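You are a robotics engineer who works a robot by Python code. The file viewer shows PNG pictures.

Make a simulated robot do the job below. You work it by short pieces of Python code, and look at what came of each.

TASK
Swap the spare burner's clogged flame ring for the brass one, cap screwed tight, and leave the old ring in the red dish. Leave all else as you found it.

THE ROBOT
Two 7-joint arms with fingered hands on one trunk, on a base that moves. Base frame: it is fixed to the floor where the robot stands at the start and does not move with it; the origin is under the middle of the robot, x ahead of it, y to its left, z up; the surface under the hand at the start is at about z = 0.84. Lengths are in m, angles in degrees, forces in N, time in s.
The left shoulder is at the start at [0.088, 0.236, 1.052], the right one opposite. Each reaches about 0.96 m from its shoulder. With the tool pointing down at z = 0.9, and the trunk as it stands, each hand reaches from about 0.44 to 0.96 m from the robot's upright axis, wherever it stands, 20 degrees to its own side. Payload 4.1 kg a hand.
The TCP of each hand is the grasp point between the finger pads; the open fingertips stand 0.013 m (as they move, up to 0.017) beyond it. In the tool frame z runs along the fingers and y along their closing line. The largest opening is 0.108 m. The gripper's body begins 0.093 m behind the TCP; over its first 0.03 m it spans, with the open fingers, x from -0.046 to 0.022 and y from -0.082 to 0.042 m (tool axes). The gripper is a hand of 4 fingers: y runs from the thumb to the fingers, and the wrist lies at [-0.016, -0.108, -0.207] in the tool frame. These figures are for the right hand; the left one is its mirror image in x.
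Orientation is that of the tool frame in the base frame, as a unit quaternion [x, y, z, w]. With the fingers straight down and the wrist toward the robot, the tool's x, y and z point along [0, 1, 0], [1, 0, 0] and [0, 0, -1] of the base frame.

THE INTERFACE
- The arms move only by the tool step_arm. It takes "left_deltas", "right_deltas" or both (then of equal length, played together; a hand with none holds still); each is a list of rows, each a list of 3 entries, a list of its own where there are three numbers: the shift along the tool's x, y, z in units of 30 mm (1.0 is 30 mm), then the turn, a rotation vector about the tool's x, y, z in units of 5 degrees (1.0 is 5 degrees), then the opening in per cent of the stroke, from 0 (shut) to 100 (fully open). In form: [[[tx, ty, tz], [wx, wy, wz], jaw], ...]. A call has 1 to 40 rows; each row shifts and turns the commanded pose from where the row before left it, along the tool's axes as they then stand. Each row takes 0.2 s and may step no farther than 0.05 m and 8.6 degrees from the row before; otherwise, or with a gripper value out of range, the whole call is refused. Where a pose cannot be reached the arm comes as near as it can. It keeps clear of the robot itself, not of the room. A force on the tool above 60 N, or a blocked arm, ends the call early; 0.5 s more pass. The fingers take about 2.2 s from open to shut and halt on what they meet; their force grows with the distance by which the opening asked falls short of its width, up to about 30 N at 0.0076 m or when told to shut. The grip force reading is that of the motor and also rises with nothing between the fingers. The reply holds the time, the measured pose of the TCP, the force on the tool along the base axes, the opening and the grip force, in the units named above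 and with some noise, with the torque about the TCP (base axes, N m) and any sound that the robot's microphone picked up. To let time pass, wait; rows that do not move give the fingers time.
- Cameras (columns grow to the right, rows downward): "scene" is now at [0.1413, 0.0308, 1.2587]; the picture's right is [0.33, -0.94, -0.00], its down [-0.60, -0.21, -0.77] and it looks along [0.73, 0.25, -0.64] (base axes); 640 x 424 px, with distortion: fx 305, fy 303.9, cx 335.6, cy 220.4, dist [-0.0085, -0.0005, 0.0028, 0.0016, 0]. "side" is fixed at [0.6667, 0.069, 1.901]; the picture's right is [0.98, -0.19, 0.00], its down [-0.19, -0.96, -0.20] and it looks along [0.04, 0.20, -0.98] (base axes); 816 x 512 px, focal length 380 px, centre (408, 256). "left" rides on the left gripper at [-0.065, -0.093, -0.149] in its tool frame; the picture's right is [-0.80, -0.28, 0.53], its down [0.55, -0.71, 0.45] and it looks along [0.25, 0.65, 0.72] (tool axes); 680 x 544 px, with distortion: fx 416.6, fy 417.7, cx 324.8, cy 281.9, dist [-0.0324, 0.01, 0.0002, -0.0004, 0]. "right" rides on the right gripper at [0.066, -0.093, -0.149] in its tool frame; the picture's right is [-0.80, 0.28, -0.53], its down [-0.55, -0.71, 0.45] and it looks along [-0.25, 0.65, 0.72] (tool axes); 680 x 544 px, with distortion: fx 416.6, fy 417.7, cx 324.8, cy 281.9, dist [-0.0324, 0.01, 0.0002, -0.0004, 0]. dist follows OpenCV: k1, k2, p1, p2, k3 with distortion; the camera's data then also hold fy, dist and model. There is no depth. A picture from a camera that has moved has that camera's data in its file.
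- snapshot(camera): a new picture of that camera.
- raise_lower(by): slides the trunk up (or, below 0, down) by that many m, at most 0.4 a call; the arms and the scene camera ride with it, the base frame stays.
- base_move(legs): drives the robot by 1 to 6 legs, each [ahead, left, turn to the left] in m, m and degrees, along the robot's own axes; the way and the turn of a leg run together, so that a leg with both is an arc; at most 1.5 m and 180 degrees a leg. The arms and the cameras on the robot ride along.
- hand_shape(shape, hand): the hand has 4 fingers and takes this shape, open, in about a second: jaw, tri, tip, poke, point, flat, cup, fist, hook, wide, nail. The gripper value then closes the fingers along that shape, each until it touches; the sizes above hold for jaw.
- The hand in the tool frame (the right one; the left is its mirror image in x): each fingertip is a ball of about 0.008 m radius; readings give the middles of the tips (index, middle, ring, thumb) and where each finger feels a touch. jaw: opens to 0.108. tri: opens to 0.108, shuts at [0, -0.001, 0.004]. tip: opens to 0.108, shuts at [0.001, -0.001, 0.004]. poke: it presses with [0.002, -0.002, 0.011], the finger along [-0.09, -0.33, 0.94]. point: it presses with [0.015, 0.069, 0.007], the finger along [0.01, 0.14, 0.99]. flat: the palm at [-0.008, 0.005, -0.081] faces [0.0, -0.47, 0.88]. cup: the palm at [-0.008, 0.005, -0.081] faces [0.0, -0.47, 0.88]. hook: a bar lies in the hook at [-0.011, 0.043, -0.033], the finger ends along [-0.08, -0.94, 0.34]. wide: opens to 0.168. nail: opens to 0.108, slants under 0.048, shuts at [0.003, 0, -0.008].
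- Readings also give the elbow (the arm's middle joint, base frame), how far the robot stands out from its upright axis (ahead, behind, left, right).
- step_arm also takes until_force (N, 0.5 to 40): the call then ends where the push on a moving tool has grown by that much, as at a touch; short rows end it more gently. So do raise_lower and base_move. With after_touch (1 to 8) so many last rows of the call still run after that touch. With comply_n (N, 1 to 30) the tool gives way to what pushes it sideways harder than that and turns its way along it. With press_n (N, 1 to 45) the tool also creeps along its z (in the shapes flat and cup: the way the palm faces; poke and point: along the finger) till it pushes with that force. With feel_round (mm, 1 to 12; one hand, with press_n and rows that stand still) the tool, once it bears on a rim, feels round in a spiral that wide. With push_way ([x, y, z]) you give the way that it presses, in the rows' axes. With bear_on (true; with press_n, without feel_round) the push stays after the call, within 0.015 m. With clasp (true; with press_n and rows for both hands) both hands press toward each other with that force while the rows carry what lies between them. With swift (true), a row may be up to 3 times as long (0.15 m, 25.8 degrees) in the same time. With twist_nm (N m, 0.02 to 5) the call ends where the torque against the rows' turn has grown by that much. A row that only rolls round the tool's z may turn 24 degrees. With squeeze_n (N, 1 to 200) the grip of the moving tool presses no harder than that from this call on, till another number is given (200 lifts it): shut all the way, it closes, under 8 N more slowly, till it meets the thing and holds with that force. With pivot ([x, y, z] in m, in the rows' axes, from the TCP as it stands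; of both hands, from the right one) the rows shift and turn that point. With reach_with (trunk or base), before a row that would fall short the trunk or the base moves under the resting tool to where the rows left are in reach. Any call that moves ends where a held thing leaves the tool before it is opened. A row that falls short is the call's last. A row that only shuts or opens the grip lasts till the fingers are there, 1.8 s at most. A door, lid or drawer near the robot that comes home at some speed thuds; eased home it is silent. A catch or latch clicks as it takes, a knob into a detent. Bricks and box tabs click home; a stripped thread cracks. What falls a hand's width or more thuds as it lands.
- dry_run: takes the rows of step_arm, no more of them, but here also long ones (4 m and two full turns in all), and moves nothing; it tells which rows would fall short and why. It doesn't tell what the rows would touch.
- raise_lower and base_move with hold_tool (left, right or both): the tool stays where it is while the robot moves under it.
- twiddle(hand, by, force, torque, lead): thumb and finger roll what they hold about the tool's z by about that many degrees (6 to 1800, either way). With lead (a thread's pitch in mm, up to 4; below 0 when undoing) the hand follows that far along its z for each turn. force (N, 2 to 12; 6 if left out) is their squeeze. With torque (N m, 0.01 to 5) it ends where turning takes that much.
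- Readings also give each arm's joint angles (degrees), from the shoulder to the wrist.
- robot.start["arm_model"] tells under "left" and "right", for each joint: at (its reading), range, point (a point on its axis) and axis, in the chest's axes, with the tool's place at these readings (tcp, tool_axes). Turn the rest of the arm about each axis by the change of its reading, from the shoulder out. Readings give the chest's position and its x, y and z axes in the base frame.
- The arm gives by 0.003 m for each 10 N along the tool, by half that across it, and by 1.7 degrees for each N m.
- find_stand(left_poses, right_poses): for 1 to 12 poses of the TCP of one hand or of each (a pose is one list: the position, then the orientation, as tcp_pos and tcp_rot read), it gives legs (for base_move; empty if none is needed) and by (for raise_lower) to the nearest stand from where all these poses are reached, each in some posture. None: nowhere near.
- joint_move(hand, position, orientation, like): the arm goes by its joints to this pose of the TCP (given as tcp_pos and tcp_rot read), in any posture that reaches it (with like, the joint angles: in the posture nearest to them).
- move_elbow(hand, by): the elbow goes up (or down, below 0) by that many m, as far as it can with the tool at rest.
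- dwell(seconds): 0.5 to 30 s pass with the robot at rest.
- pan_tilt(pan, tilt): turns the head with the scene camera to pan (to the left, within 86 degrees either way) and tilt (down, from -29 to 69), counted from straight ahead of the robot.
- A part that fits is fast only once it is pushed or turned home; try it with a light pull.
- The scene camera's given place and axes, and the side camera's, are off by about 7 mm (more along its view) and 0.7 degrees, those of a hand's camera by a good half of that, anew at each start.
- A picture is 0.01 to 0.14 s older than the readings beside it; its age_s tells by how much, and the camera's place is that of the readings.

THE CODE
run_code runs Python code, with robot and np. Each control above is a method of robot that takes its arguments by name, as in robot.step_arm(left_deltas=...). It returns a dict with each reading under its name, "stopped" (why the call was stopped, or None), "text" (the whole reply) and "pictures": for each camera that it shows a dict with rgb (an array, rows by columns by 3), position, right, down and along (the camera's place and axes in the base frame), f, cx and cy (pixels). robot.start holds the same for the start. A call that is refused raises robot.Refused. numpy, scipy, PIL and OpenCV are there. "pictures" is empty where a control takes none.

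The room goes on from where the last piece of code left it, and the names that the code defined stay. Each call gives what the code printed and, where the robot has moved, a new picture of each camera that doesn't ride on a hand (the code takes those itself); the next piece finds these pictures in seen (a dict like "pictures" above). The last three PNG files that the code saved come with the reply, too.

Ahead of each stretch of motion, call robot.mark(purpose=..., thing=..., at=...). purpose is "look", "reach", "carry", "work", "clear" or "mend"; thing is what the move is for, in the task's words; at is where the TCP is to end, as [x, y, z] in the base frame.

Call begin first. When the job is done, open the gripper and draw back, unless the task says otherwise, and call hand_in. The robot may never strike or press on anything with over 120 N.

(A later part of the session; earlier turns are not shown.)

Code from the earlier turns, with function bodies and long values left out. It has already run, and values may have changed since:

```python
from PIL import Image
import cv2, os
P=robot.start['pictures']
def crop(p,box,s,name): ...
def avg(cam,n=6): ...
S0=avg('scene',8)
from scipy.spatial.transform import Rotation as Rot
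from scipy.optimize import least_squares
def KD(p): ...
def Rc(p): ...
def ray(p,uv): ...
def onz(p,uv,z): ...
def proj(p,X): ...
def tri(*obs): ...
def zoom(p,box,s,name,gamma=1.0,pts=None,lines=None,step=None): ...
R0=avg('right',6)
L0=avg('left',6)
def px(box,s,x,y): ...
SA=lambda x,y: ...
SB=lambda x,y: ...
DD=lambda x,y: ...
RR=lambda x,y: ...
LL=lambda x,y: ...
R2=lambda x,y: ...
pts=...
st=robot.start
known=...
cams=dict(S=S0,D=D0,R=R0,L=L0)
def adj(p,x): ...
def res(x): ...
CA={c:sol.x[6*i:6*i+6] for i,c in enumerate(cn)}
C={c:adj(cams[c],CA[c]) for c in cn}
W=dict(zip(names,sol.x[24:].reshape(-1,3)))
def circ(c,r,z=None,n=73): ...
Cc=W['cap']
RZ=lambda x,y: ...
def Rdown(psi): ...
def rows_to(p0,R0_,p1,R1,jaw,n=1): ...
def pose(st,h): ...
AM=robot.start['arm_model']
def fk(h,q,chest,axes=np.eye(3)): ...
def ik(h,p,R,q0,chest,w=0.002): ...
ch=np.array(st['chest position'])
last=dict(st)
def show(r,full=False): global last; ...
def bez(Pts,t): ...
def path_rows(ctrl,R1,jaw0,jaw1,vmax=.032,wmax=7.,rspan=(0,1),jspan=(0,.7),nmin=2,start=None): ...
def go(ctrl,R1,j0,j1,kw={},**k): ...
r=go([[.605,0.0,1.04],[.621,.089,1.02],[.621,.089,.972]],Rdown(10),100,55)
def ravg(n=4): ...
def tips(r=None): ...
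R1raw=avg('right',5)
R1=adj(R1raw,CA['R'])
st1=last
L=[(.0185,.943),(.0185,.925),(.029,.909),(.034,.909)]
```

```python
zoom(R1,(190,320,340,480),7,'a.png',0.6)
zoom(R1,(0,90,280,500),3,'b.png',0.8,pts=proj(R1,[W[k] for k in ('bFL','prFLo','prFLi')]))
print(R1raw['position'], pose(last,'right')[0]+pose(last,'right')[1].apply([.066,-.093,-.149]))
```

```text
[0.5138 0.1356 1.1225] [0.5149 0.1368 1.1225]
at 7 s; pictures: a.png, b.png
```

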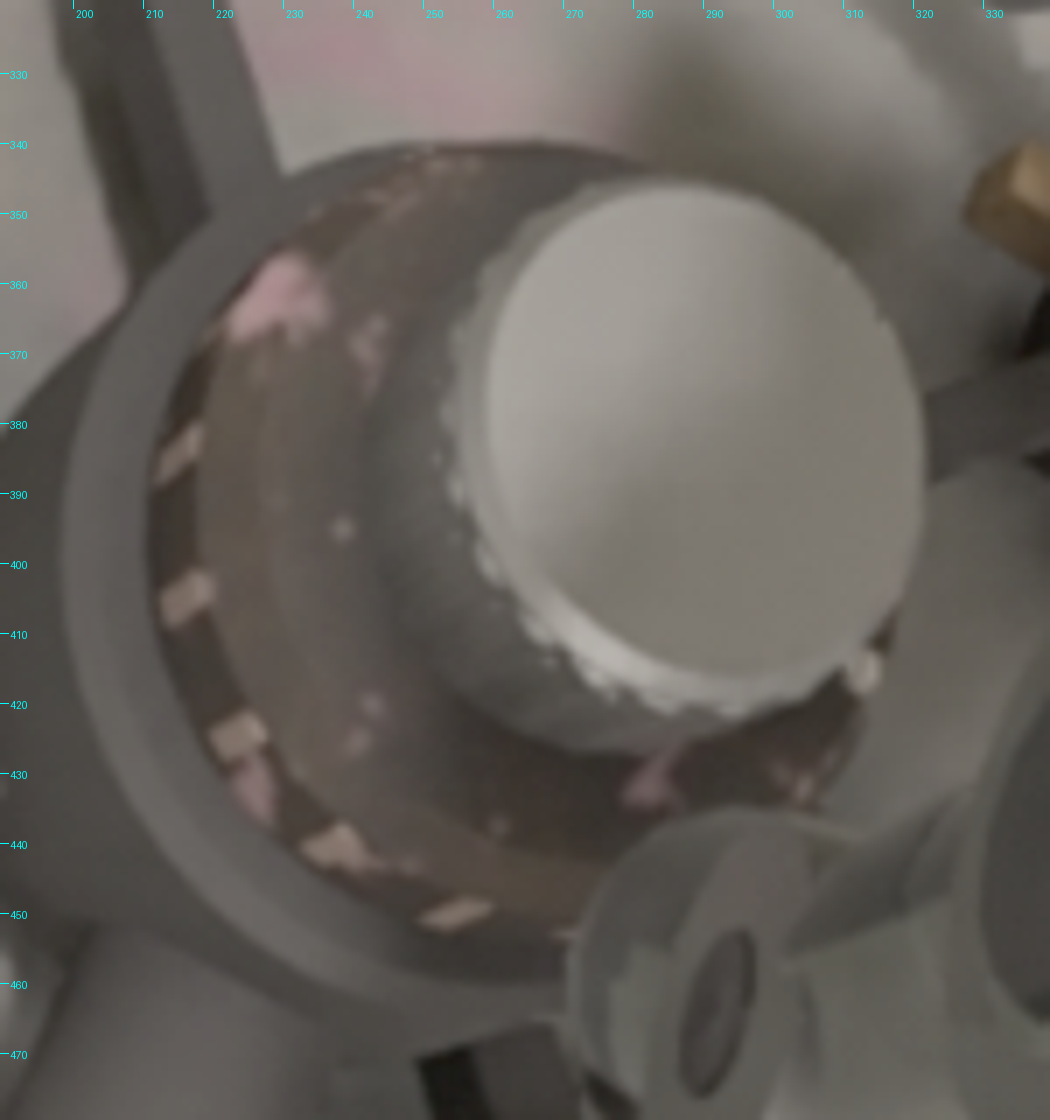

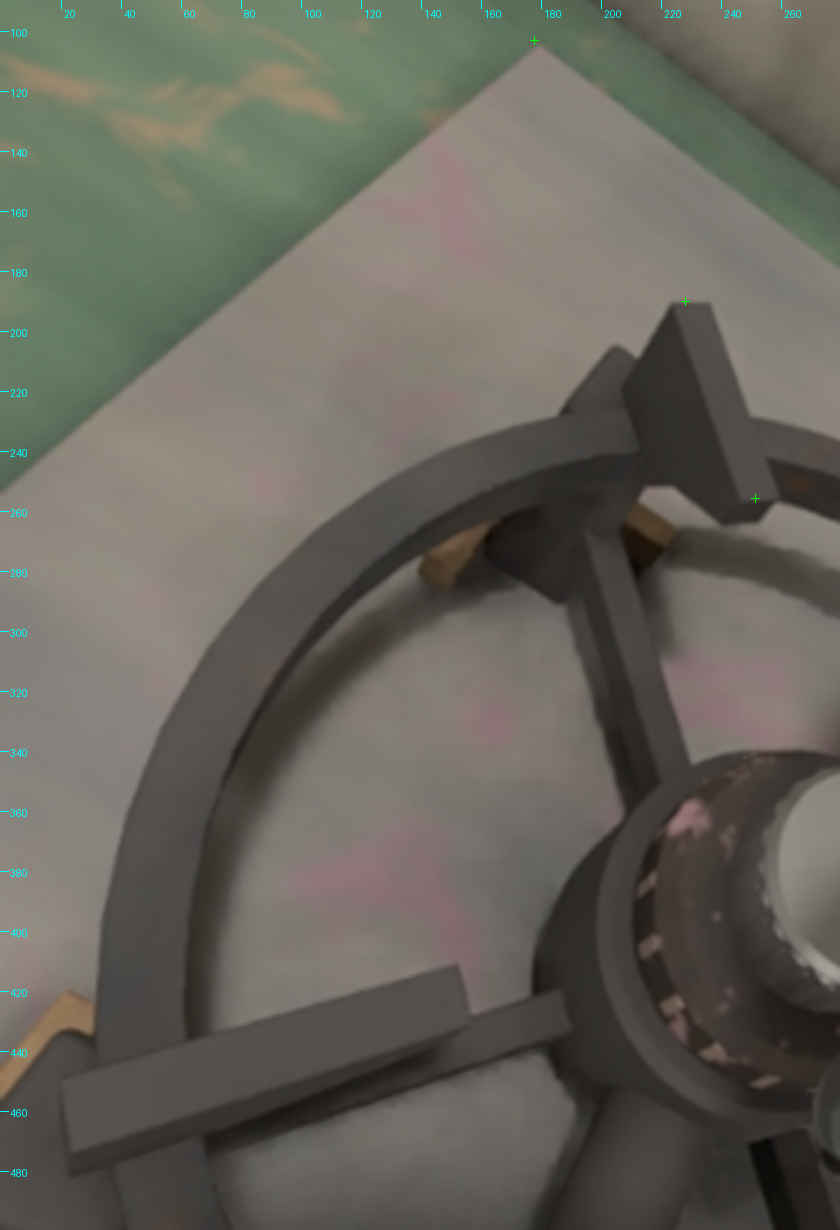

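```python
cams['R1']=R1raw; grp=dict(S='S',D='D',R='R',L='L',R1='R')
A1=lambda x,y:px((190,320),7,x,y); B1=lambda x,y:px((0,90),3,x,y)
pts['bFL']['R1']=B1(540,46); pts['prFLo']['R1']=B1(691,303); pts['prFLi']['R1']=B1(757,502); pts['cap']['R1']=A1(707,429); pts['pin']['R1']=A1(866,673)
pts['prNLi']=dict(S=SA(672,350),R1=B1(464,989)); pts['prNLo']=dict(S=SA(536,412),R1=B1(66,1117))
known.append(('R1',tips(st1)[0],px((0,0),1.6,538,491)))
def BA():
    global CA,C,W
    names=list(pts); gn=['S','D','R','L']; extra=[c for c in cams if c not in gn]; ne=len(extra)
    X0=np.array([tri(*[(adj(cams[c],CA[grp[c]]),uv) for c,uv in pts[n].items()])[0] for n in names])
    def mk(x):
        Cm={}
        for c in cams:
            i=gn.index(grp[c]); y=x[6*i:6*i+6].copy()
            if c in extra: j=4+extra.index(c); y=y+x[6*j:6*j+6]
            Cm[c]=adj(cams[c],y)
        return Cm
    o=24+6*ne
    def res(x):
        Cm=mk(x); X=x[o:].reshape(-1,3); r=[]
        for n,Xi in zip(names,X):
            for c,uv in pts[n].items(): r+=list((proj(Cm[c],Xi)[0]-uv)/(1.2 if n[:2] in('di','pk','or') else 0.5))
        for c,Xi,uv in known: r+=list((proj(Cm[c],Xi)[0]-uv)/2.0)
        for i,c in enumerate(gn):
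            k=1 if c in 'SD' else .6
            r+=list(x[6*i:6*i+3]/(np.array([.005,.005,.008])*k))+list(x[6*i+3:6*i+6]/(np.radians(.6)*k))
        for j in range(4,4+ne): r+=list(x[6*j:6*j+3]/.0005)+list(x[6*j+3:6*j+6]/np.radians(.1))
        zb=[X[names.index(n),2] for n in('bFL','bNL','bFR','pk1','pk2')]; r+=list((zb-np.mean(zb))/.0005)
        return np.array(r)
    sol=least_squares(res,np.r_[np.concatenate([CA[g] for g in gn]),np.zeros(6*ne),X0.ravel()],loss='soft_l1',x_scale=.001)
    print('cost',sol.cost)
    CA={c:sol.x[6*i:6*i+6] for i,c in enumerate(gn)}; C=mk(sol.x); W=dict(zip(names,sol.x[o:].reshape(-1,3)))
    for i,c in enumerate(gn+extra): print(c,sol.x[6*i:6*i+3],np.degrees(sol.x[6*i+3:6*i+6]))
    for n in names: print(n,W[n],{c:np.round(proj(C[c],W[n])[0]-uv,1).tolist() for c,uv in pts[n].items()})
    for c,Xi,uv in known: print(c,proj(C[c],Xi)[0]-uv)
BA()
```

```text
cost 9.745554967233083
S [-0.005  -0.002   0.0104] [ 0.1924 -0.522  -0.0394]
D [0.0006 0.0014 0.0011] [-0.0277  0.3177  0.0818]
R [ 0.001  -0.      0.0062] [-0.0642  0.0773 -0.2216]
L [ 0.0039  0.0027 -0.0064] [-0.1178  0.1842 -0.0699]
R1 [-0.0001 -0.0001 -0.    ] [ 0.0677 -0.0416 -0.0129]
bFL [0.8139 0.2883 0.8529] {'S': [0.5, 0.1], 'D': [-0.1, -0.0], 'L': [0.1, -0.1], 'R1': [-0.1, -0.2]}
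bNL [0.4013 0.2176 0.8529] {'S': [-0.0, -0.1], 'D': [-0.1, 0.1]}
bFR [ 0.9004 -0.2123  0.8529] {'S': [-0.3, -0.3], 'D': [0.0, 0.0], 'R': [0.1, 0.2]}
pk1 [0.5695 0.2354 0.853 ] {'S': [0.1, 0.2], 'D': [0.3, -0.2], 'L': [0.0, 0.1]}
pk2 [0.8141 0.0736 0.853 ] {'D': [-0.1, 0.2], 'R': [0.3, 0.4], 'L': [-0.3, 0.6]}
brass [ 0.5516 -0.1264  0.8684] {'S': [0.2, -0.0], 'D': [0.1, -0.2], 'R': [-0.0, 0.0]}
cap [0.6207 0.0885 0.9443] {'S': [0.1, -0.1], 'D': [0.0, 0.1], 'R1': [-0.0, -0.0]}
pin [0.6248 0.0627 0.9252] {'S': [0.2, -0.1], 'D': [-0.1, 0.1], 'R1': [-0.1, -0.0]}
or1 [ 0.9106 -0.1304  0.8424] {'D': [-0.1, -0.3], 'R': [0.1, 0.1]}
or2 [0.5104 0.2618 0.8426] {'S': [0.3, -0.4], 'D': [0.7, 0.0], 'L': [0.1, 0.3]}
card [0.5639 0.3252 0.8464] {'D': [0.0, -0.1], 'L': [0.0, -0.0]}
prFLo [0.6834 0.1763 0.9488] {'S': [-0.0, 0.1], 'L': [-0.2, -0.4], 'R1': [-0.2, 0.2]}
prFLi [0.6583 0.1425 0.9495] {'S': [-0.2, 0.0], 'L': [0.1, 0.2], 'R1': [0.1, -0.1]}
prFRo [0.7096 0.0267 0.9488] {'S': [-0.0, -0.0], 'R': [0.0, 0.0]}
dishNL [ 0.7198 -0.076   0.878 ] {'S': [-0.3, -0.8], 'D': [0.1, -0.3], 'R': [0.0, 0.4]}
dishFL [ 0.8281 -0.0575  0.8792] {'S': [-0.3, 0.3], 'D': [0.0, 0.5], 'R': [0.0, -0.2]}
dishFR [ 0.8491 -0.1779  0.8782] {'S': [-0.3, 0.5], 'D': [-0.2, 0.3], 'R': [0.2, -0.3]}
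dishNR [ 0.743  -0.1969  0.8757] {'S': [0.3, 0.4], 'D': [-0.0, 0.3], 'R': [-0.2, -0.3]}
prNLi [0.5674 0.1268 0.9497] {'S': [-0.5, 0.0], 'R1': [0.1, 0.0]}
prNLo [0.5331 0.15   0.9496] {'S': [-0.1, -0.0], 'R1': [0.0, 0.0]}
S [0.6825 0.7533]
S [-0.0479  0.6074]
S [0.9317 1.0311]
R [-0.0216  0.2965]
R [ 0.0269 -0.8981]
D [-0.2236  0.4563]
L [0.5658 1.4373]
R1 [ 0.4269 -0.7841]
at 7 s; pictures: none, as the robot has not moved
```

```python
r=go([[.621,.0896,.96],[.621,.0896,.9405]],Rdown(10),55,45,kw=dict(until_force=5),vmax=.012)
print(tips())
R2_=ravg(3); Cc=W['cap']
zoom(R2_,(180,250,420,520),4,'a.png',0.7,pts=proj(R2_,tips()),lines=[proj(R2_,circ(Cc,.017))])
S=adj(avg('scene',3),CA['S']); zoom(S,(360,150,440,230),12,'b.png',0.7,pts=proj(S,tips()))
```

```text
t 8.7 stop None p [0.6228 0.0885 0.9413] psi 10.1 z [ 0.005 -0.007 -1.   ] F [-0.3, 0.2, 0.7] T [-0.02, 0.02, -0.03] w 0.0484 g 0.1
    {"right joints allow a turn about the tool's z of": [110.0, -40.0]}
[[0.6546 0.0939 0.9377]
 [0.6204 0.0786 0.9925]
 [0.6198 0.0612 1.0014]
 [0.5917 0.0798 0.9381]]
at 9 s; pictures: scene, side, a.png, b.png
```

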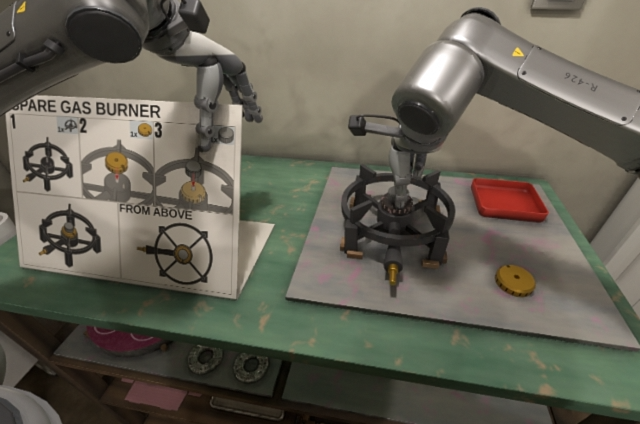

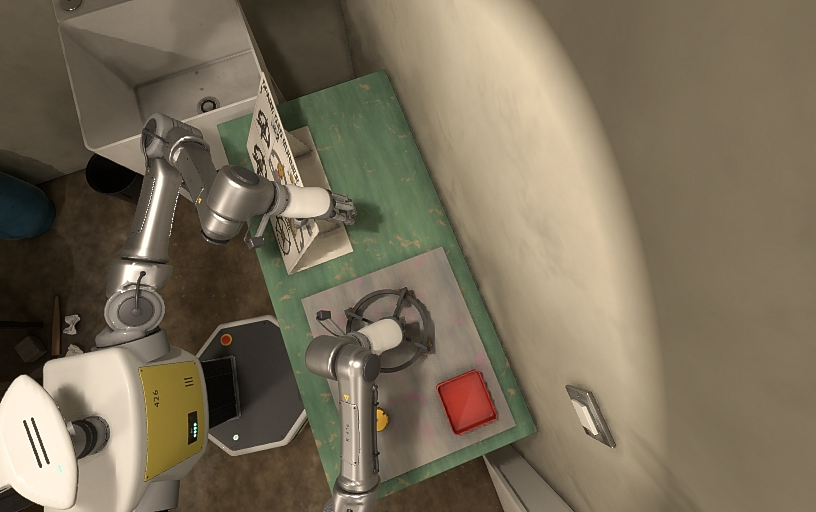

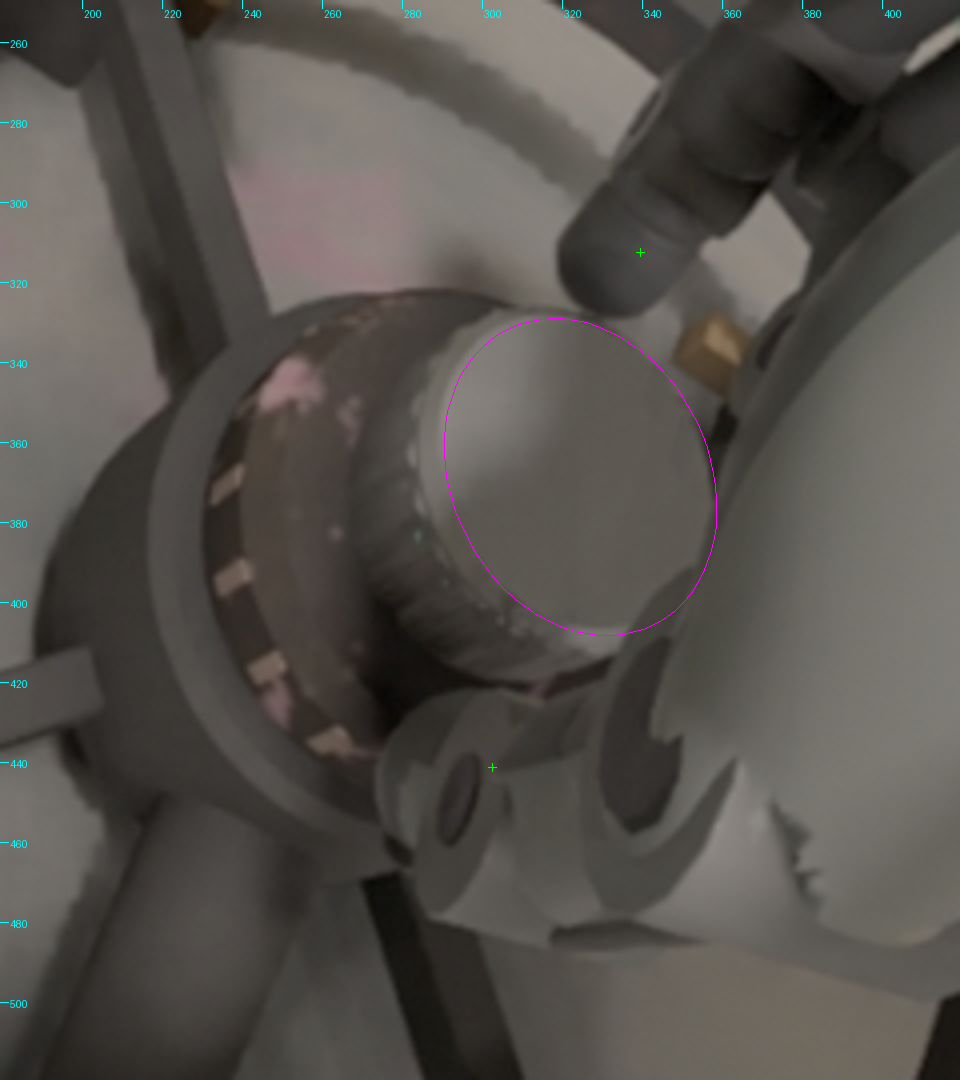

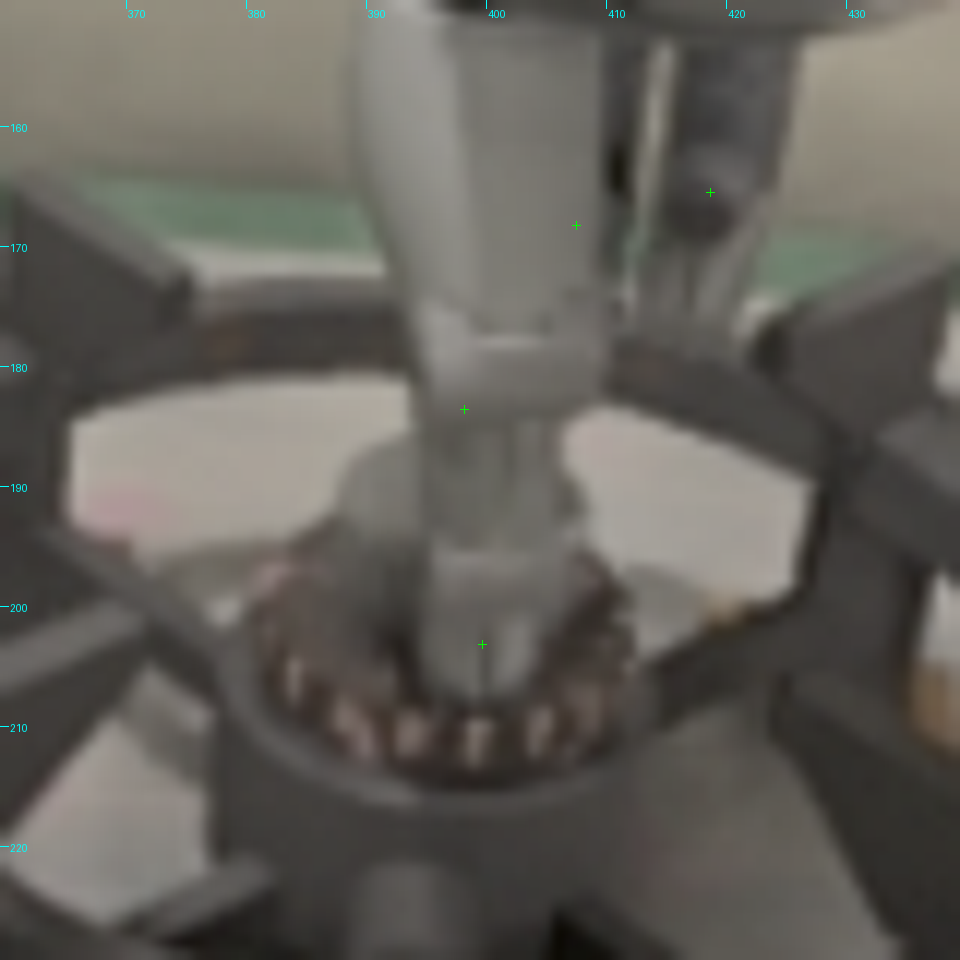

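```python
p0,Ra=pose(st,'right'); Ra=Rot.from_quat([.7075,.707,-.001,0])
pc0=P['right']; Tcam_p=Ra.inv().apply(pc0['position']-p0); Tcam_R=Ra.inv()*Rot.from_matrix(Rc(pc0))
print(Tcam_p,Tcam_R.as_matrix().T)
def tool_from(praw):
    R=Rot.from_matrix(Rc(praw))*Tcam_R.inv(); return praw['position']-R.apply(Tcam_p),R
def pr(p,R):
    M=R.as_matrix(); print(p,'psi %.2f'%np.degrees(np.arctan2(M[1,1],M[0,1])),M[:,2])
pr(*tool_from(R0)); pr(*tool_from(R1raw)); 
for i in range(4):
    s=robot.snapshot(camera='right'); pr(*tool_from(s['pictures']['right']))
print(s.keys())
print(robot.dry_run(right_deltas=[[[0,0,0],[0,0,0],45]]))
```

```text
[ 0.0649 -0.0939 -0.1504] [[-0.7983  0.2841 -0.531 ]
 [-0.549  -0.7058  0.4477]
 [-0.2476  0.6489  0.7194]]
[ 0.5786 -0.173   1.0432] psi -0.04 [-0.0014 -0.0014 -1.    ]
[0.618  0.0882 0.9724] psi 10.02 [ 0.0031  0.0013 -1.    ]
[0.6217 0.0898 0.9392] psi 10.06 [ 0.0035 -0.0069 -1.    ]
[0.6217 0.0898 0.9392] psi 10.06 [ 0.0035 -0.0069 -1.    ]
[0.6217 0.0898 0.9392] psi 10.06 [ 0.0035 -0.0069 -1.    ]
[0.6217 0.0898 0.9392] psi 10.06 [ 0.0035 -0.0069 -1.    ]
dict_keys(['stopped', 'text', 'taken', 'pictures'])
{'stopped': None, 'text': 'every row is in reach\nright fingertips at the last pose, as now bent (base frame): [[0.654, 0.094, 0.936], [0.62, 0.078, 0.991], [0.619, 0.061, 1.0], [0.59, 0.08, 0.937]]', 'every row is in reach': '', 'right fingertips at the last pose, as now bent (base frame)': [[0.654, 0.094, 0.936], [0.62, 0.078, 0.991], [0.619, 0.061, 1.0], [0.59, 0.08, 0.937]], 'pictures': {}}
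at 9 s; pictures: scene, side
```

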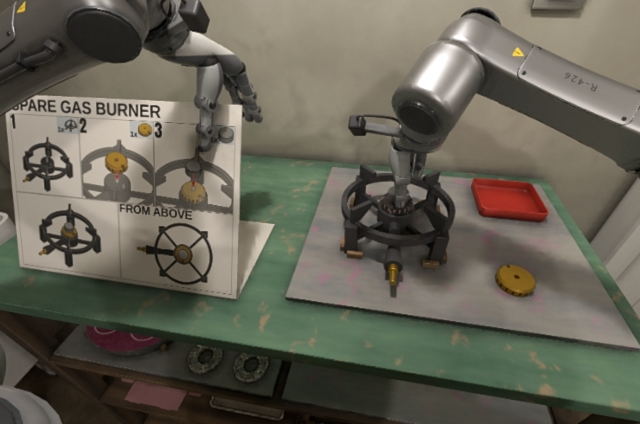

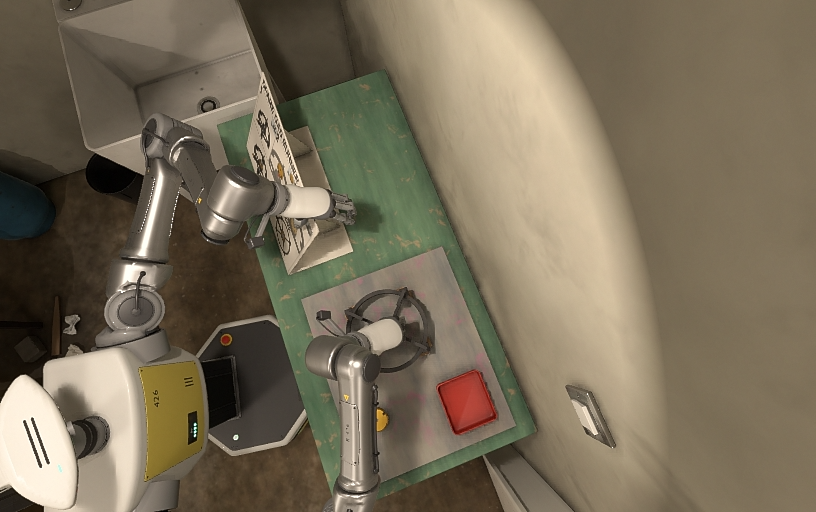

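```python
p,R=pose(last,'right')
d=R.inv().apply([-.0011,.0014,0])/.03
r=robot.step_arm(right_deltas=[[list(map(float,d)),[0,0,0],39]]); show(r); print(tips())
robot.mark(purpose='work',thing='cap',at=[0.621,0.089,0.945])
r=robot.twiddle(hand='right',by=-720,force=10,torque=1.5,lead=-1.5); show(r); print(r['text'])
R3=ravg(3)
zoom(R3,(180,250,420,520),4,'a.png',0.7,pts=proj(R3,tips()),lines=[proj(R3,circ(Cc,.017))])
S=adj(avg('scene',3),CA['S']); zoom(S,(360,150,440,230),12,'b.png',0.7,pts=proj(S,tips()))
```

```text
t 9.4 stop None p [0.6207 0.0899 0.9405] psi 10.1 z [ 0.005 -0.007 -1.   ] F [0.6, 0.4, 1.0] T [-0.01, -0.02, 0.02] w 0.0408 g 0.1
    {'right_touch': [[-0.0006, 0.0187, 0.0037], None, None, None], "right joints allow a turn about the tool's z of": [110.0, -40.0]}
[[0.6461 0.0958 0.9363]
 [0.6183 0.0792 0.9922]
 [0.6178 0.0625 1.0019]
 [0.5953 0.0829 0.9381]]
t 77.3 stop None p [0.6197 0.0861 0.9417] psi 30.0 z [ 0.015 -0.022 -1.   ] F [0.1, 0.6, 1.0] T [0.02, 0.02, 0.04] w 0.0415 g 0.0
    {'left_mean force': [-0.1, -0.01, -0.18], 'right_mean force': [-0.13, 0.24, -0.04], 'fingers rolled': -380.0, 'strokes': 6}
t: 77.3
left_tcp_pos: [0.5319, 0.3508, 1.0605]
left_tcp_rot: [0.707, 0.708, -0.001, 0.0]
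left_ft_force: [0.1, 0.1, 0.6]
left_mean force: [-0.1, -0.01, -0.18]
left_ft_torque: [-0.02, -0.01, -0.01]
left_grip_width: 0.1072
left_grip_force: 0.0
left_shape: jaw
left_fingertips: [[-0.0089, 0.0605, 0.0033], [0.0098, 0.0621, 0.0035], [0.0279, 0.0621, 0.0005], [0.0071, -0.0614, 0.0031]]
left_joint angles: [55.1, 86.4, -17.8, 131.5, 84.4, -93.1, 57.9]
left_elbow: [0.2228, 0.5924, 1.1043]
right_tcp_pos: [0.6197, 0.0861, 0.9417]
right_tcp_rot: [0.5, 0.866, -0.006, 0.012]
right_ft_force: [0.1, 0.6, 1.0]
right_mean force: [-0.13, 0.24, -0.04]
right_ft_torque: [0.02, 0.02, 0.04]
right_grip_width: 0.0415
right_grip_force: 0.0
right_shape: tip
right_fingertips: [[-0.0002, 0.0294, 0.0046], [-0.0091, -0.0047, -0.0518], [-0.0261, -0.0075, -0.06], [-0.0025, -0.0298, 0.0028]]
right_joint angles: [97.3, 35.5, -71.6, 88.2, -105.7, 68.7, -132.8]
right_elbow: [0.4588, -0.3055, 1.15]
trunk travel left (down, up): [-0.551, 0.389]
robot x, y, heading: [0.0017, -0.001, 0.4]
stands out: [0.677, 0.289, 0.668, 0.365]
chest position: [0.0047, 0.0016, 1.0455]
chest axes: [[1.0, 0.0, -0.004], [0.0, 1.0, -0.0016], [0.004, 0.0016, 1.0]]
head pan, tilt: [19.1, 39.5]
fingers rolled: -380.0
strokes: 6
at 77 s; pictures: scene, side, a.png, b.png
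```

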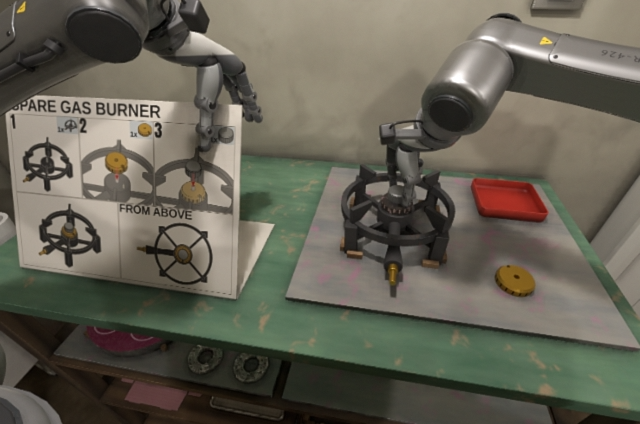

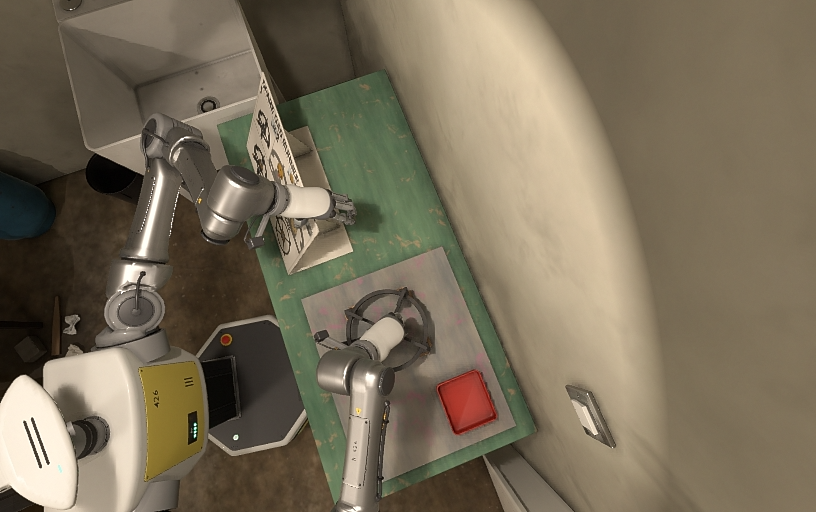

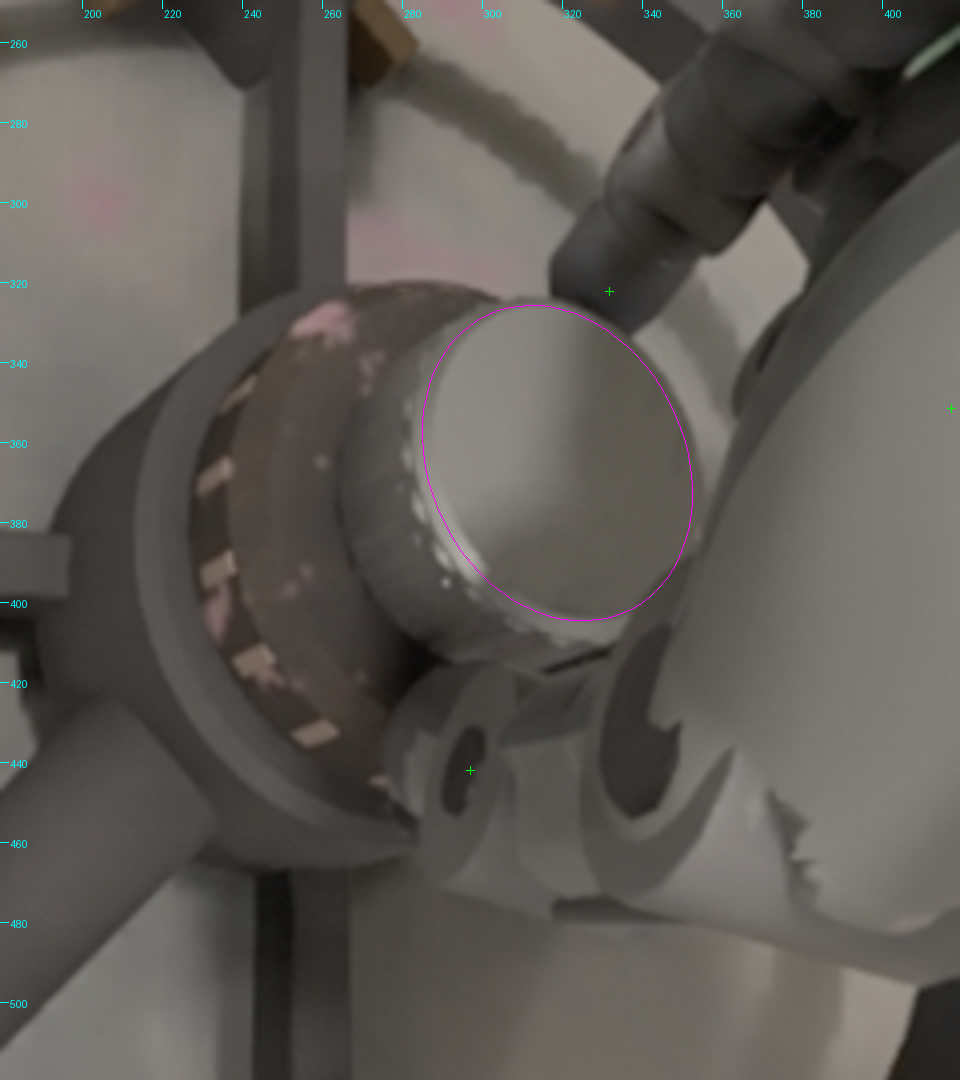

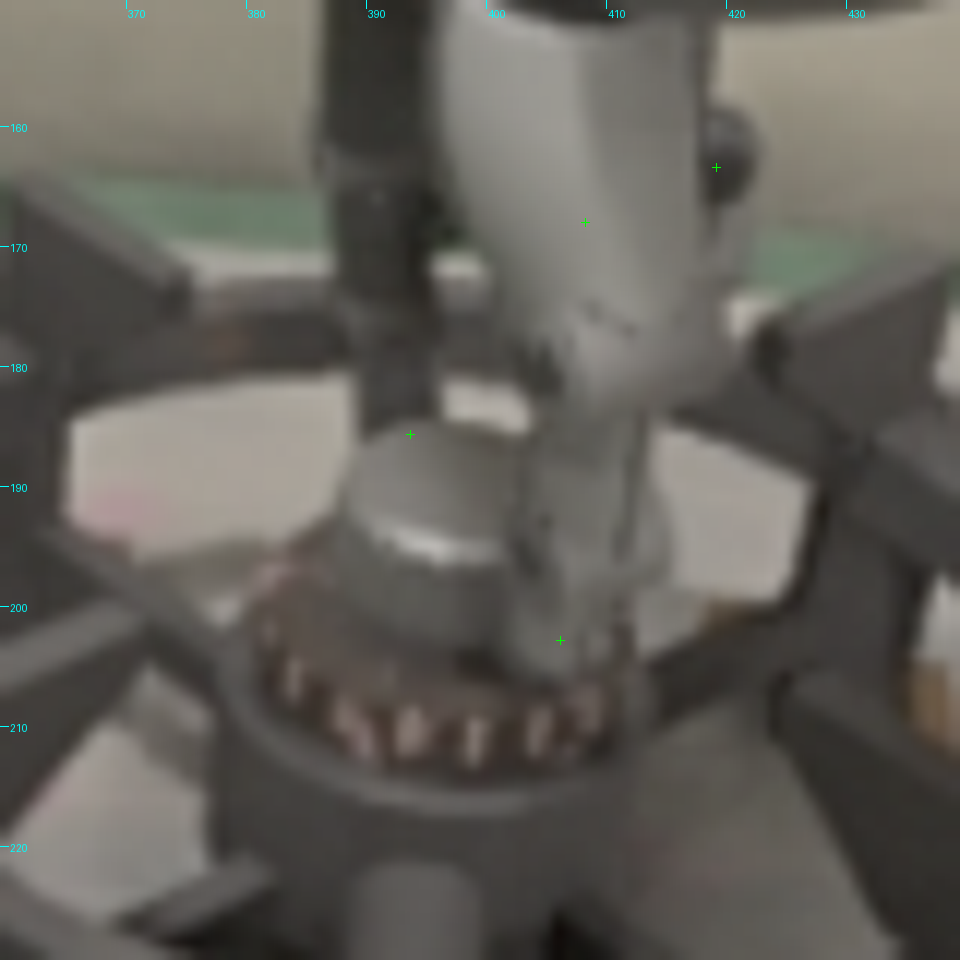

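```python
L1=avg('left',8); S1=avg('scene',8)
def side_by_side(ps,box,s,name,gamma=.7):
    ims=[]
    for p in ps:
        zoom(p,box,s,'t.png',gamma); ims.append(np.array(Image.open('t.png')))
    os.remove('t.png'); Image.fromarray(np.hstack(ims)).save(name)
side_by_side([L0,L1],(625,75,680,180),11,'a.png')
side_by_side([S0,S1],(372,178,420,222),14,'b.png')
def shift(a,b,box):
    A=cv2.cvtColor(a['rgb'],cv2.COLOR_RGB2GRAY).astype(np.float32); Bm=cv2.cvtColor(b['rgb'],cv2.COLOR_RGB2GRAY).astype(np.float32)
    T=A[box[1]:box[3],box[0]:box[2]]; M=np.array([[1,0,box[0]],[0,1,box[1]]],np.float32)
    cc,M=cv2.findTransformECC(T,Bm,M,cv2.MOTION_TRANSLATION,(3,100,1e-5),None,1); return M[:,2]-box[:2],cc
print(shift(L0,L1,(640,140,678,170)),shift(L0,L1,(510,110,580,165)))
print(proj(C['L'],Cc+[0,0,.001])-proj(C['L'],Cc))
```

```text
(array([ 0.1708, -0.6089]), 0.9955418859375961) (array([-0.0168, -0.7643]), 0.9972236459969793)
[[ 0.1697 -1.1685]]
at 77 s; pictures: a.png, b.png
```

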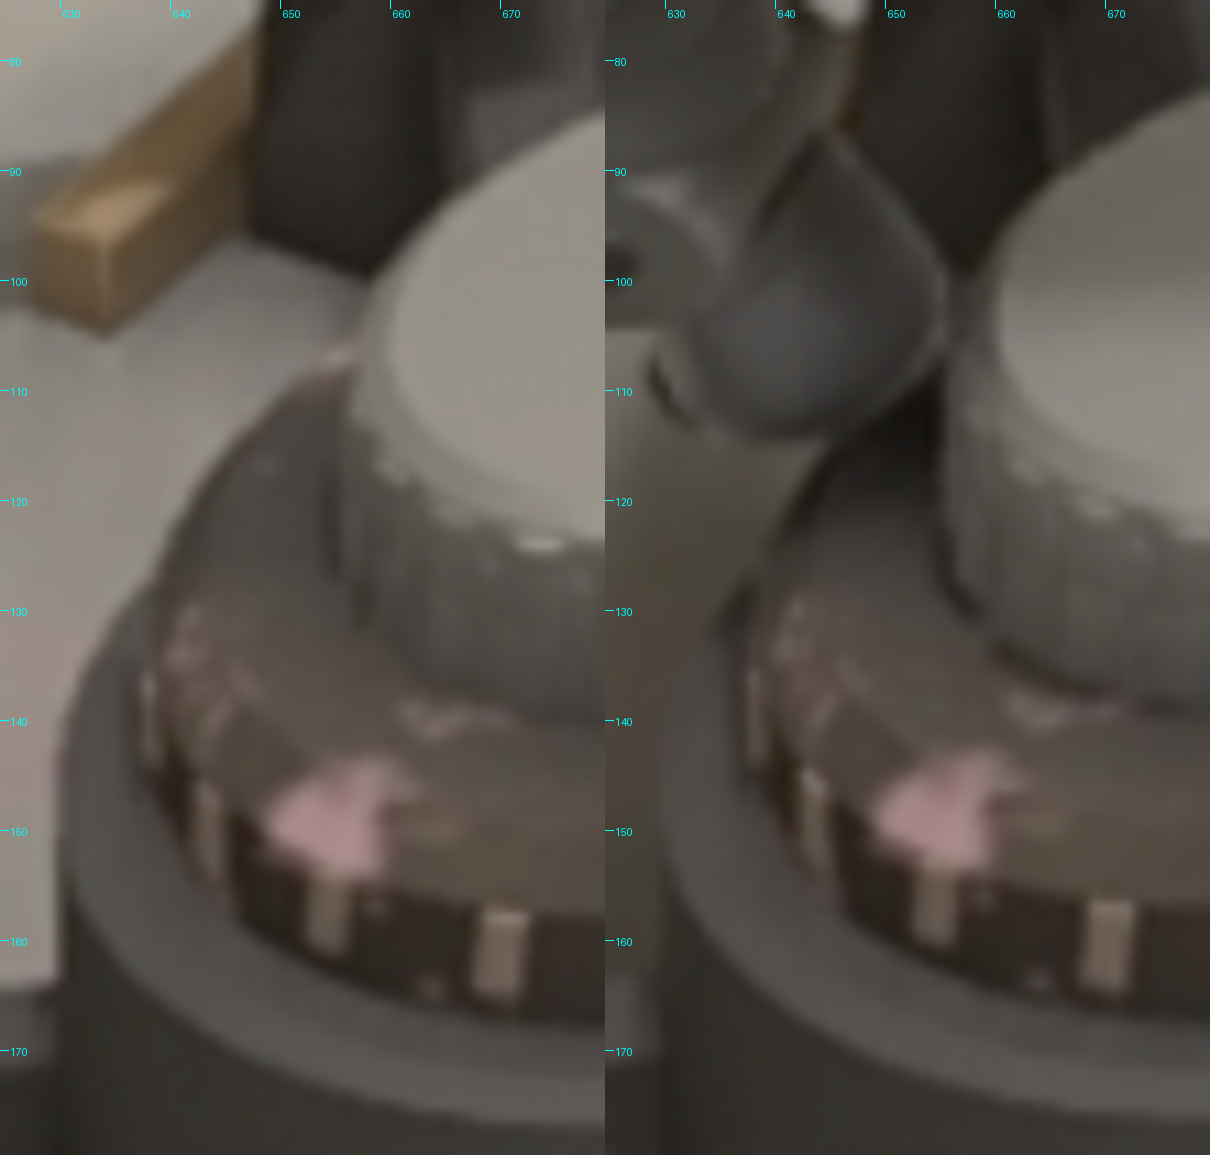

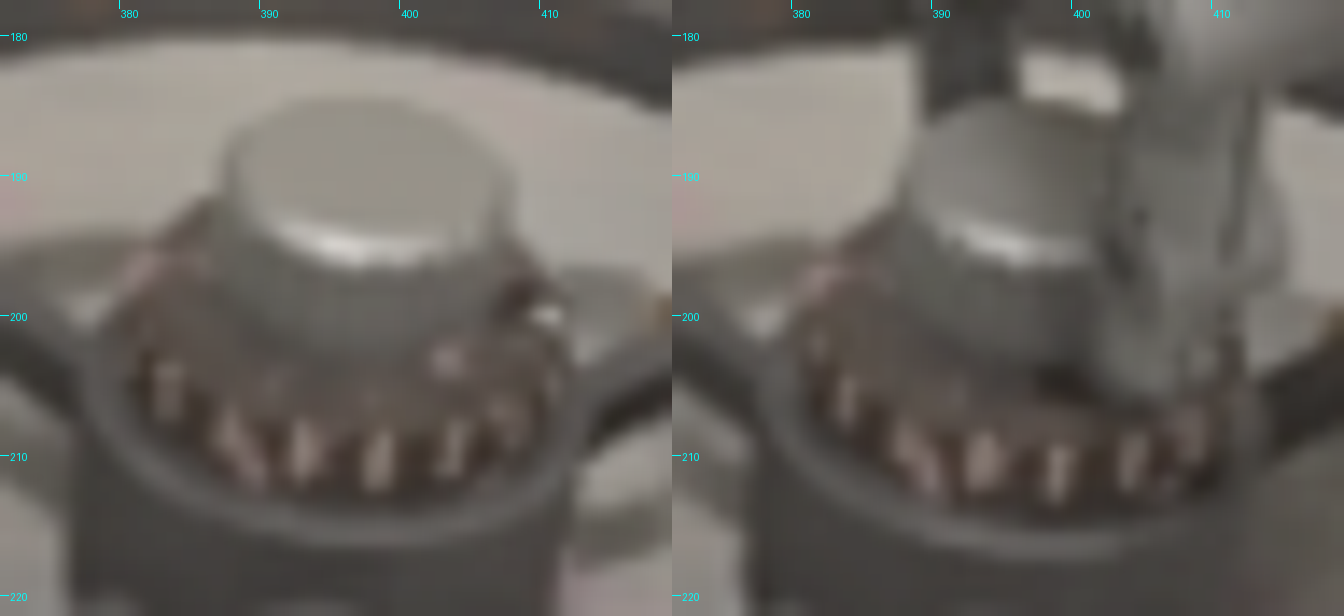

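```python
def now():
    s=robot.snapshot(camera='right')['pictures']['right']
    R=Rot.from_matrix(Rc(s))*Tcam_R.inv(); return s['position']-R.apply([.0657,-.0932,-.1494]),R
pr(*now())
rows=path_rows([[.6213,.0895,.9412]],Rdown(30),39,39,nmin=2,start=now())
r=robot.step_arm(right_deltas=rows); show(r); pr(*now())
r=robot.twiddle(hand='right',by=-720,force=6,lead=-1.1); show(r); print(r['text'][-300:])
pr(*now())
L2=avg('left',6); R4=ravg(3)
side_by_side([L0,L2],(625,75,680,180),11,'a.png')
zoom(R4,(180,250,420,520),4,'b.png',0.7,pts=proj(R4,tips()),lines=[proj(R4,circ(Cc,.017))])
```

```text
[0.6217 0.0866 0.9415] psi 29.97 [ 0.0156 -0.0221 -0.9996]
t 78.0 stop None p [0.6222 0.0894 0.9416] psi 30.0 z [ 0.003  0.001 -1.   ] F [-0.7, -0.1, 0.2] T [-0.03, -0.03, 0.01] w 0.0415 g 0.1
    {"right joints allow a turn about the tool's z of": [130.0, -20.0]}
[0.6223 0.0903 0.9417] psi 29.95 [ 0.004  -0.0022 -1.    ]
t 141.8 stop None p [0.6239 0.0891 0.9422] psi 29.7 z [ 0.017 -0.014 -1.   ] F [-0.1, -0.1, -0.1] T [-0.01, -0.01, 0.02] w 0.044 g 0.0
    {'left_mean force': [-0.07, 0.12, -0.19], 'right_mean force': [0.09, -0.54, -0.41], 'fingers rolled': -360.0, 'strokes': 6}
vel left (down, up): [-0.551, 0.389]
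robot x, y, heading: [0.0017, -0.001, 0.4]
stands out: [0.678, 0.289, 0.668, 0.364]
chest position: [0.0047, 0.0016, 1.0455]
chest axes: [[1.0, 0.0, -0.004], [0.0, 1.0, -0.0016], [0.004, 0.0016, 1.0]]
head pan, tilt: [19.1, 39.5]
fingers rolled: -360.0
strokes: 6
[0.6231 0.0884 0.9431] psi 29.66 [ 0.0159 -0.017  -0.9997]
at 142 s; pictures: scene, side, a.png, b.png
```

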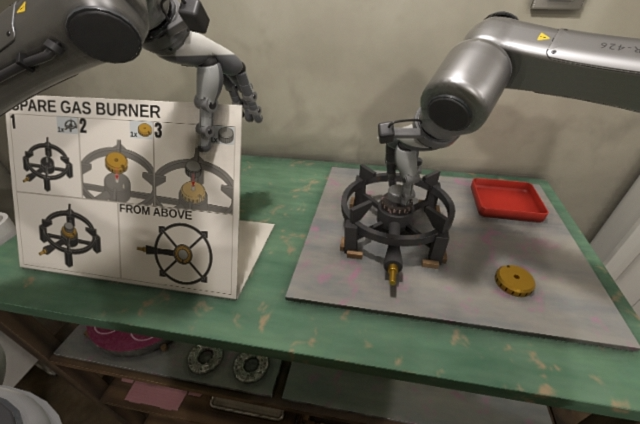

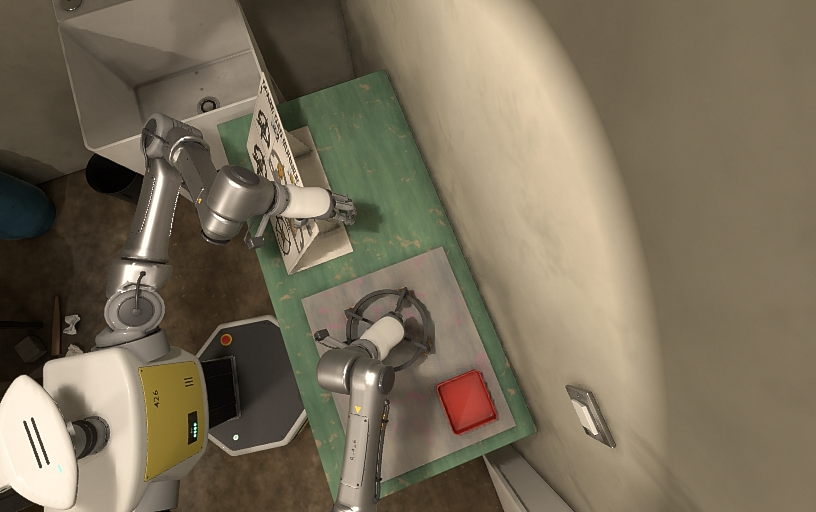

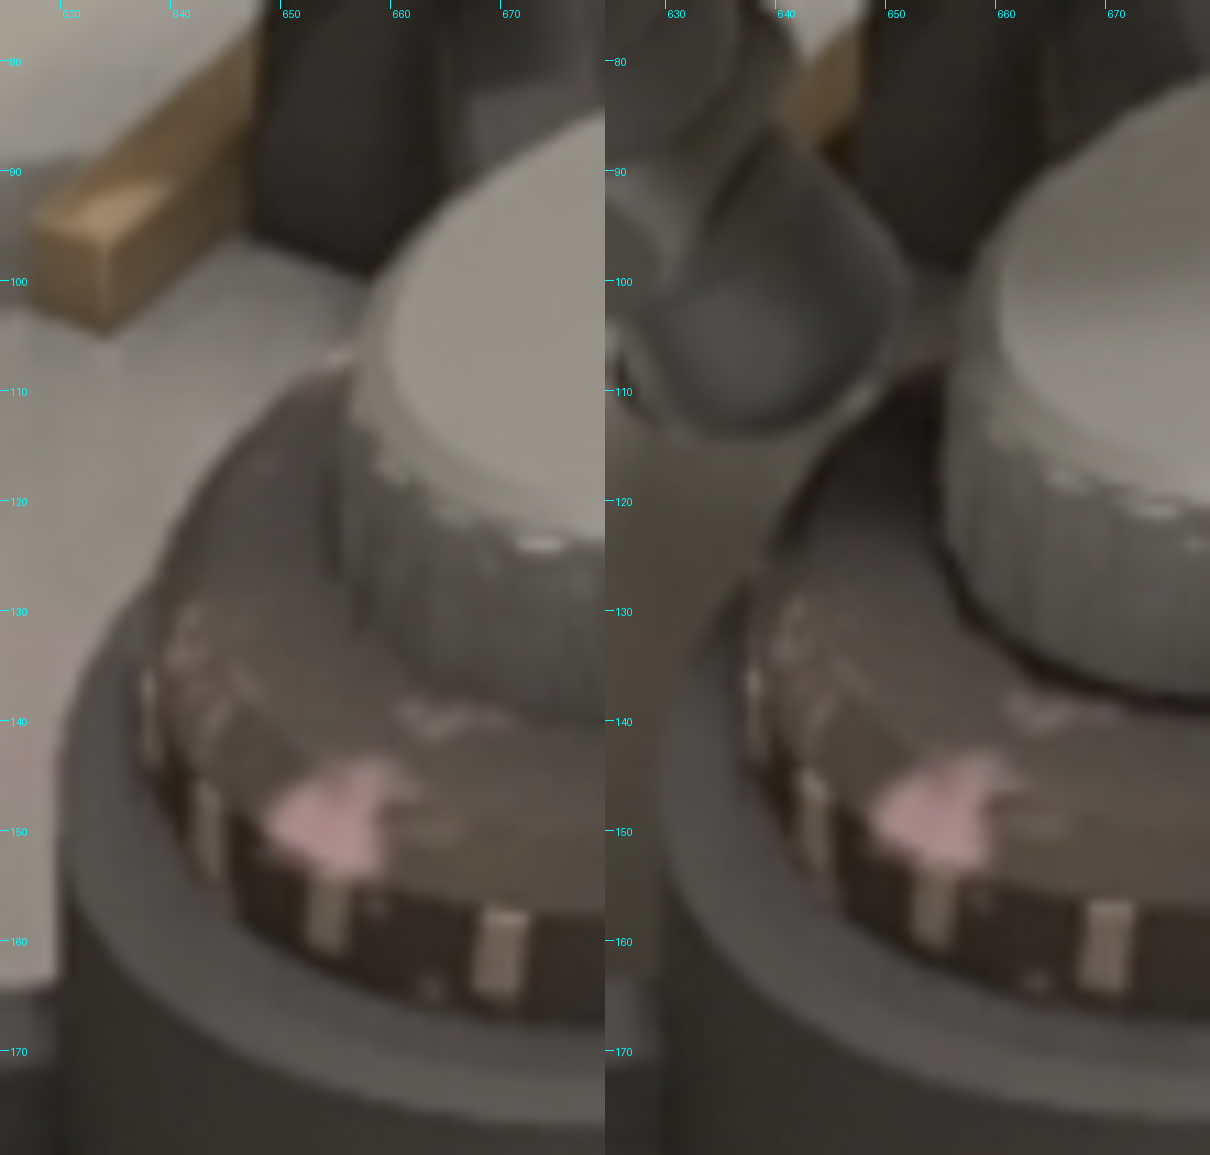

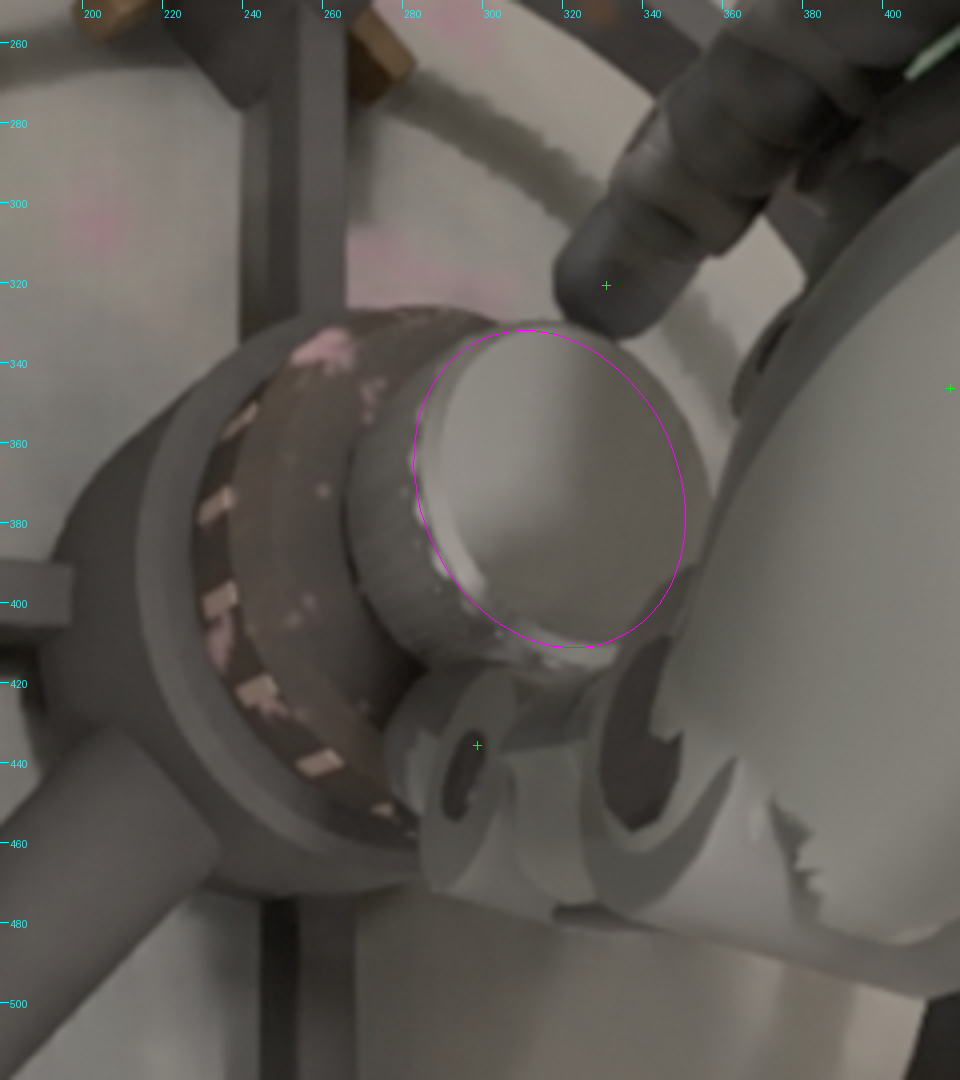

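```python
def psi_of(R):
    M=R.as_matrix(); return float(np.degrees(np.arctan2(M[1,1],M[0,1])))
def est():
    p1,Ra=pose(last,'right'); p2,Rb=now(); return (p1+p2)/2,Ra*Rot.from_rotvec((Ra.inv()*Rb).as_rotvec()/2)
def roll_rows(deg,jaw,step):
    n=int(np.ceil(abs(deg)/step))+1; w=np.ones(n); w[0]=w[-1]=.5; w=w/w.sum()*deg
    return [[[0,0,0],[0,0,float(a/5)],jaw] for a in w]
def fix_row(target,jaw):
    p,R=est(); Rt=Rdown(psi_of(R))
    return [[float(x) for x in R.inv().apply(np.array(target)-p)/.03],[float(x) for x in np.degrees((R.inv()*Rt).as_rotvec())/5],jaw]
still=lambda j,n=1:[[[0,0,0],[0,0,0],j] for _ in range(n)]
rows=[fix_row([.6207,.0885,.9425],43)]+roll_rows(100,43,18)+still(0)
r=robot.step_arm(right_deltas=rows,squeeze_n=10); show(r); pr(*now()); print(r['right_elbow'],r['right_joint angles'],r['right_fingertips'])
```

```text
t 145.7 stop None p [0.6184 0.0906 0.9421] psi -70.3 z [-0.     0.002 -1.   ] F [-0.2, 0.2, 0.2] T [-0.02, 0.01, 0.01] w 0.0343 g 10.3
    {'right_touch': [[0.0003, 0.0219, 0.0041], None, None, [-0.0001, -0.0154, 0.002]], "right joints allow a turn about the tool's z of": [30.0, -120.0]}
[0.6181 0.0903 0.9407] psi -70.36 [-0.0031 -0.0004 -1.    ]
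[0.4307, -0.1152, 1.2062] [115.7, 11.4, -96.5, 54.6, -83.7, 106.5, -51.3] [[-0.0001, 0.0258, 0.0043], [-0.0089, -0.0042, -0.0569], [-0.0271, -0.0062, -0.0647], [-0.0015, -0.0211, 0.0035]]
at 146 s; pictures: scene, side
```

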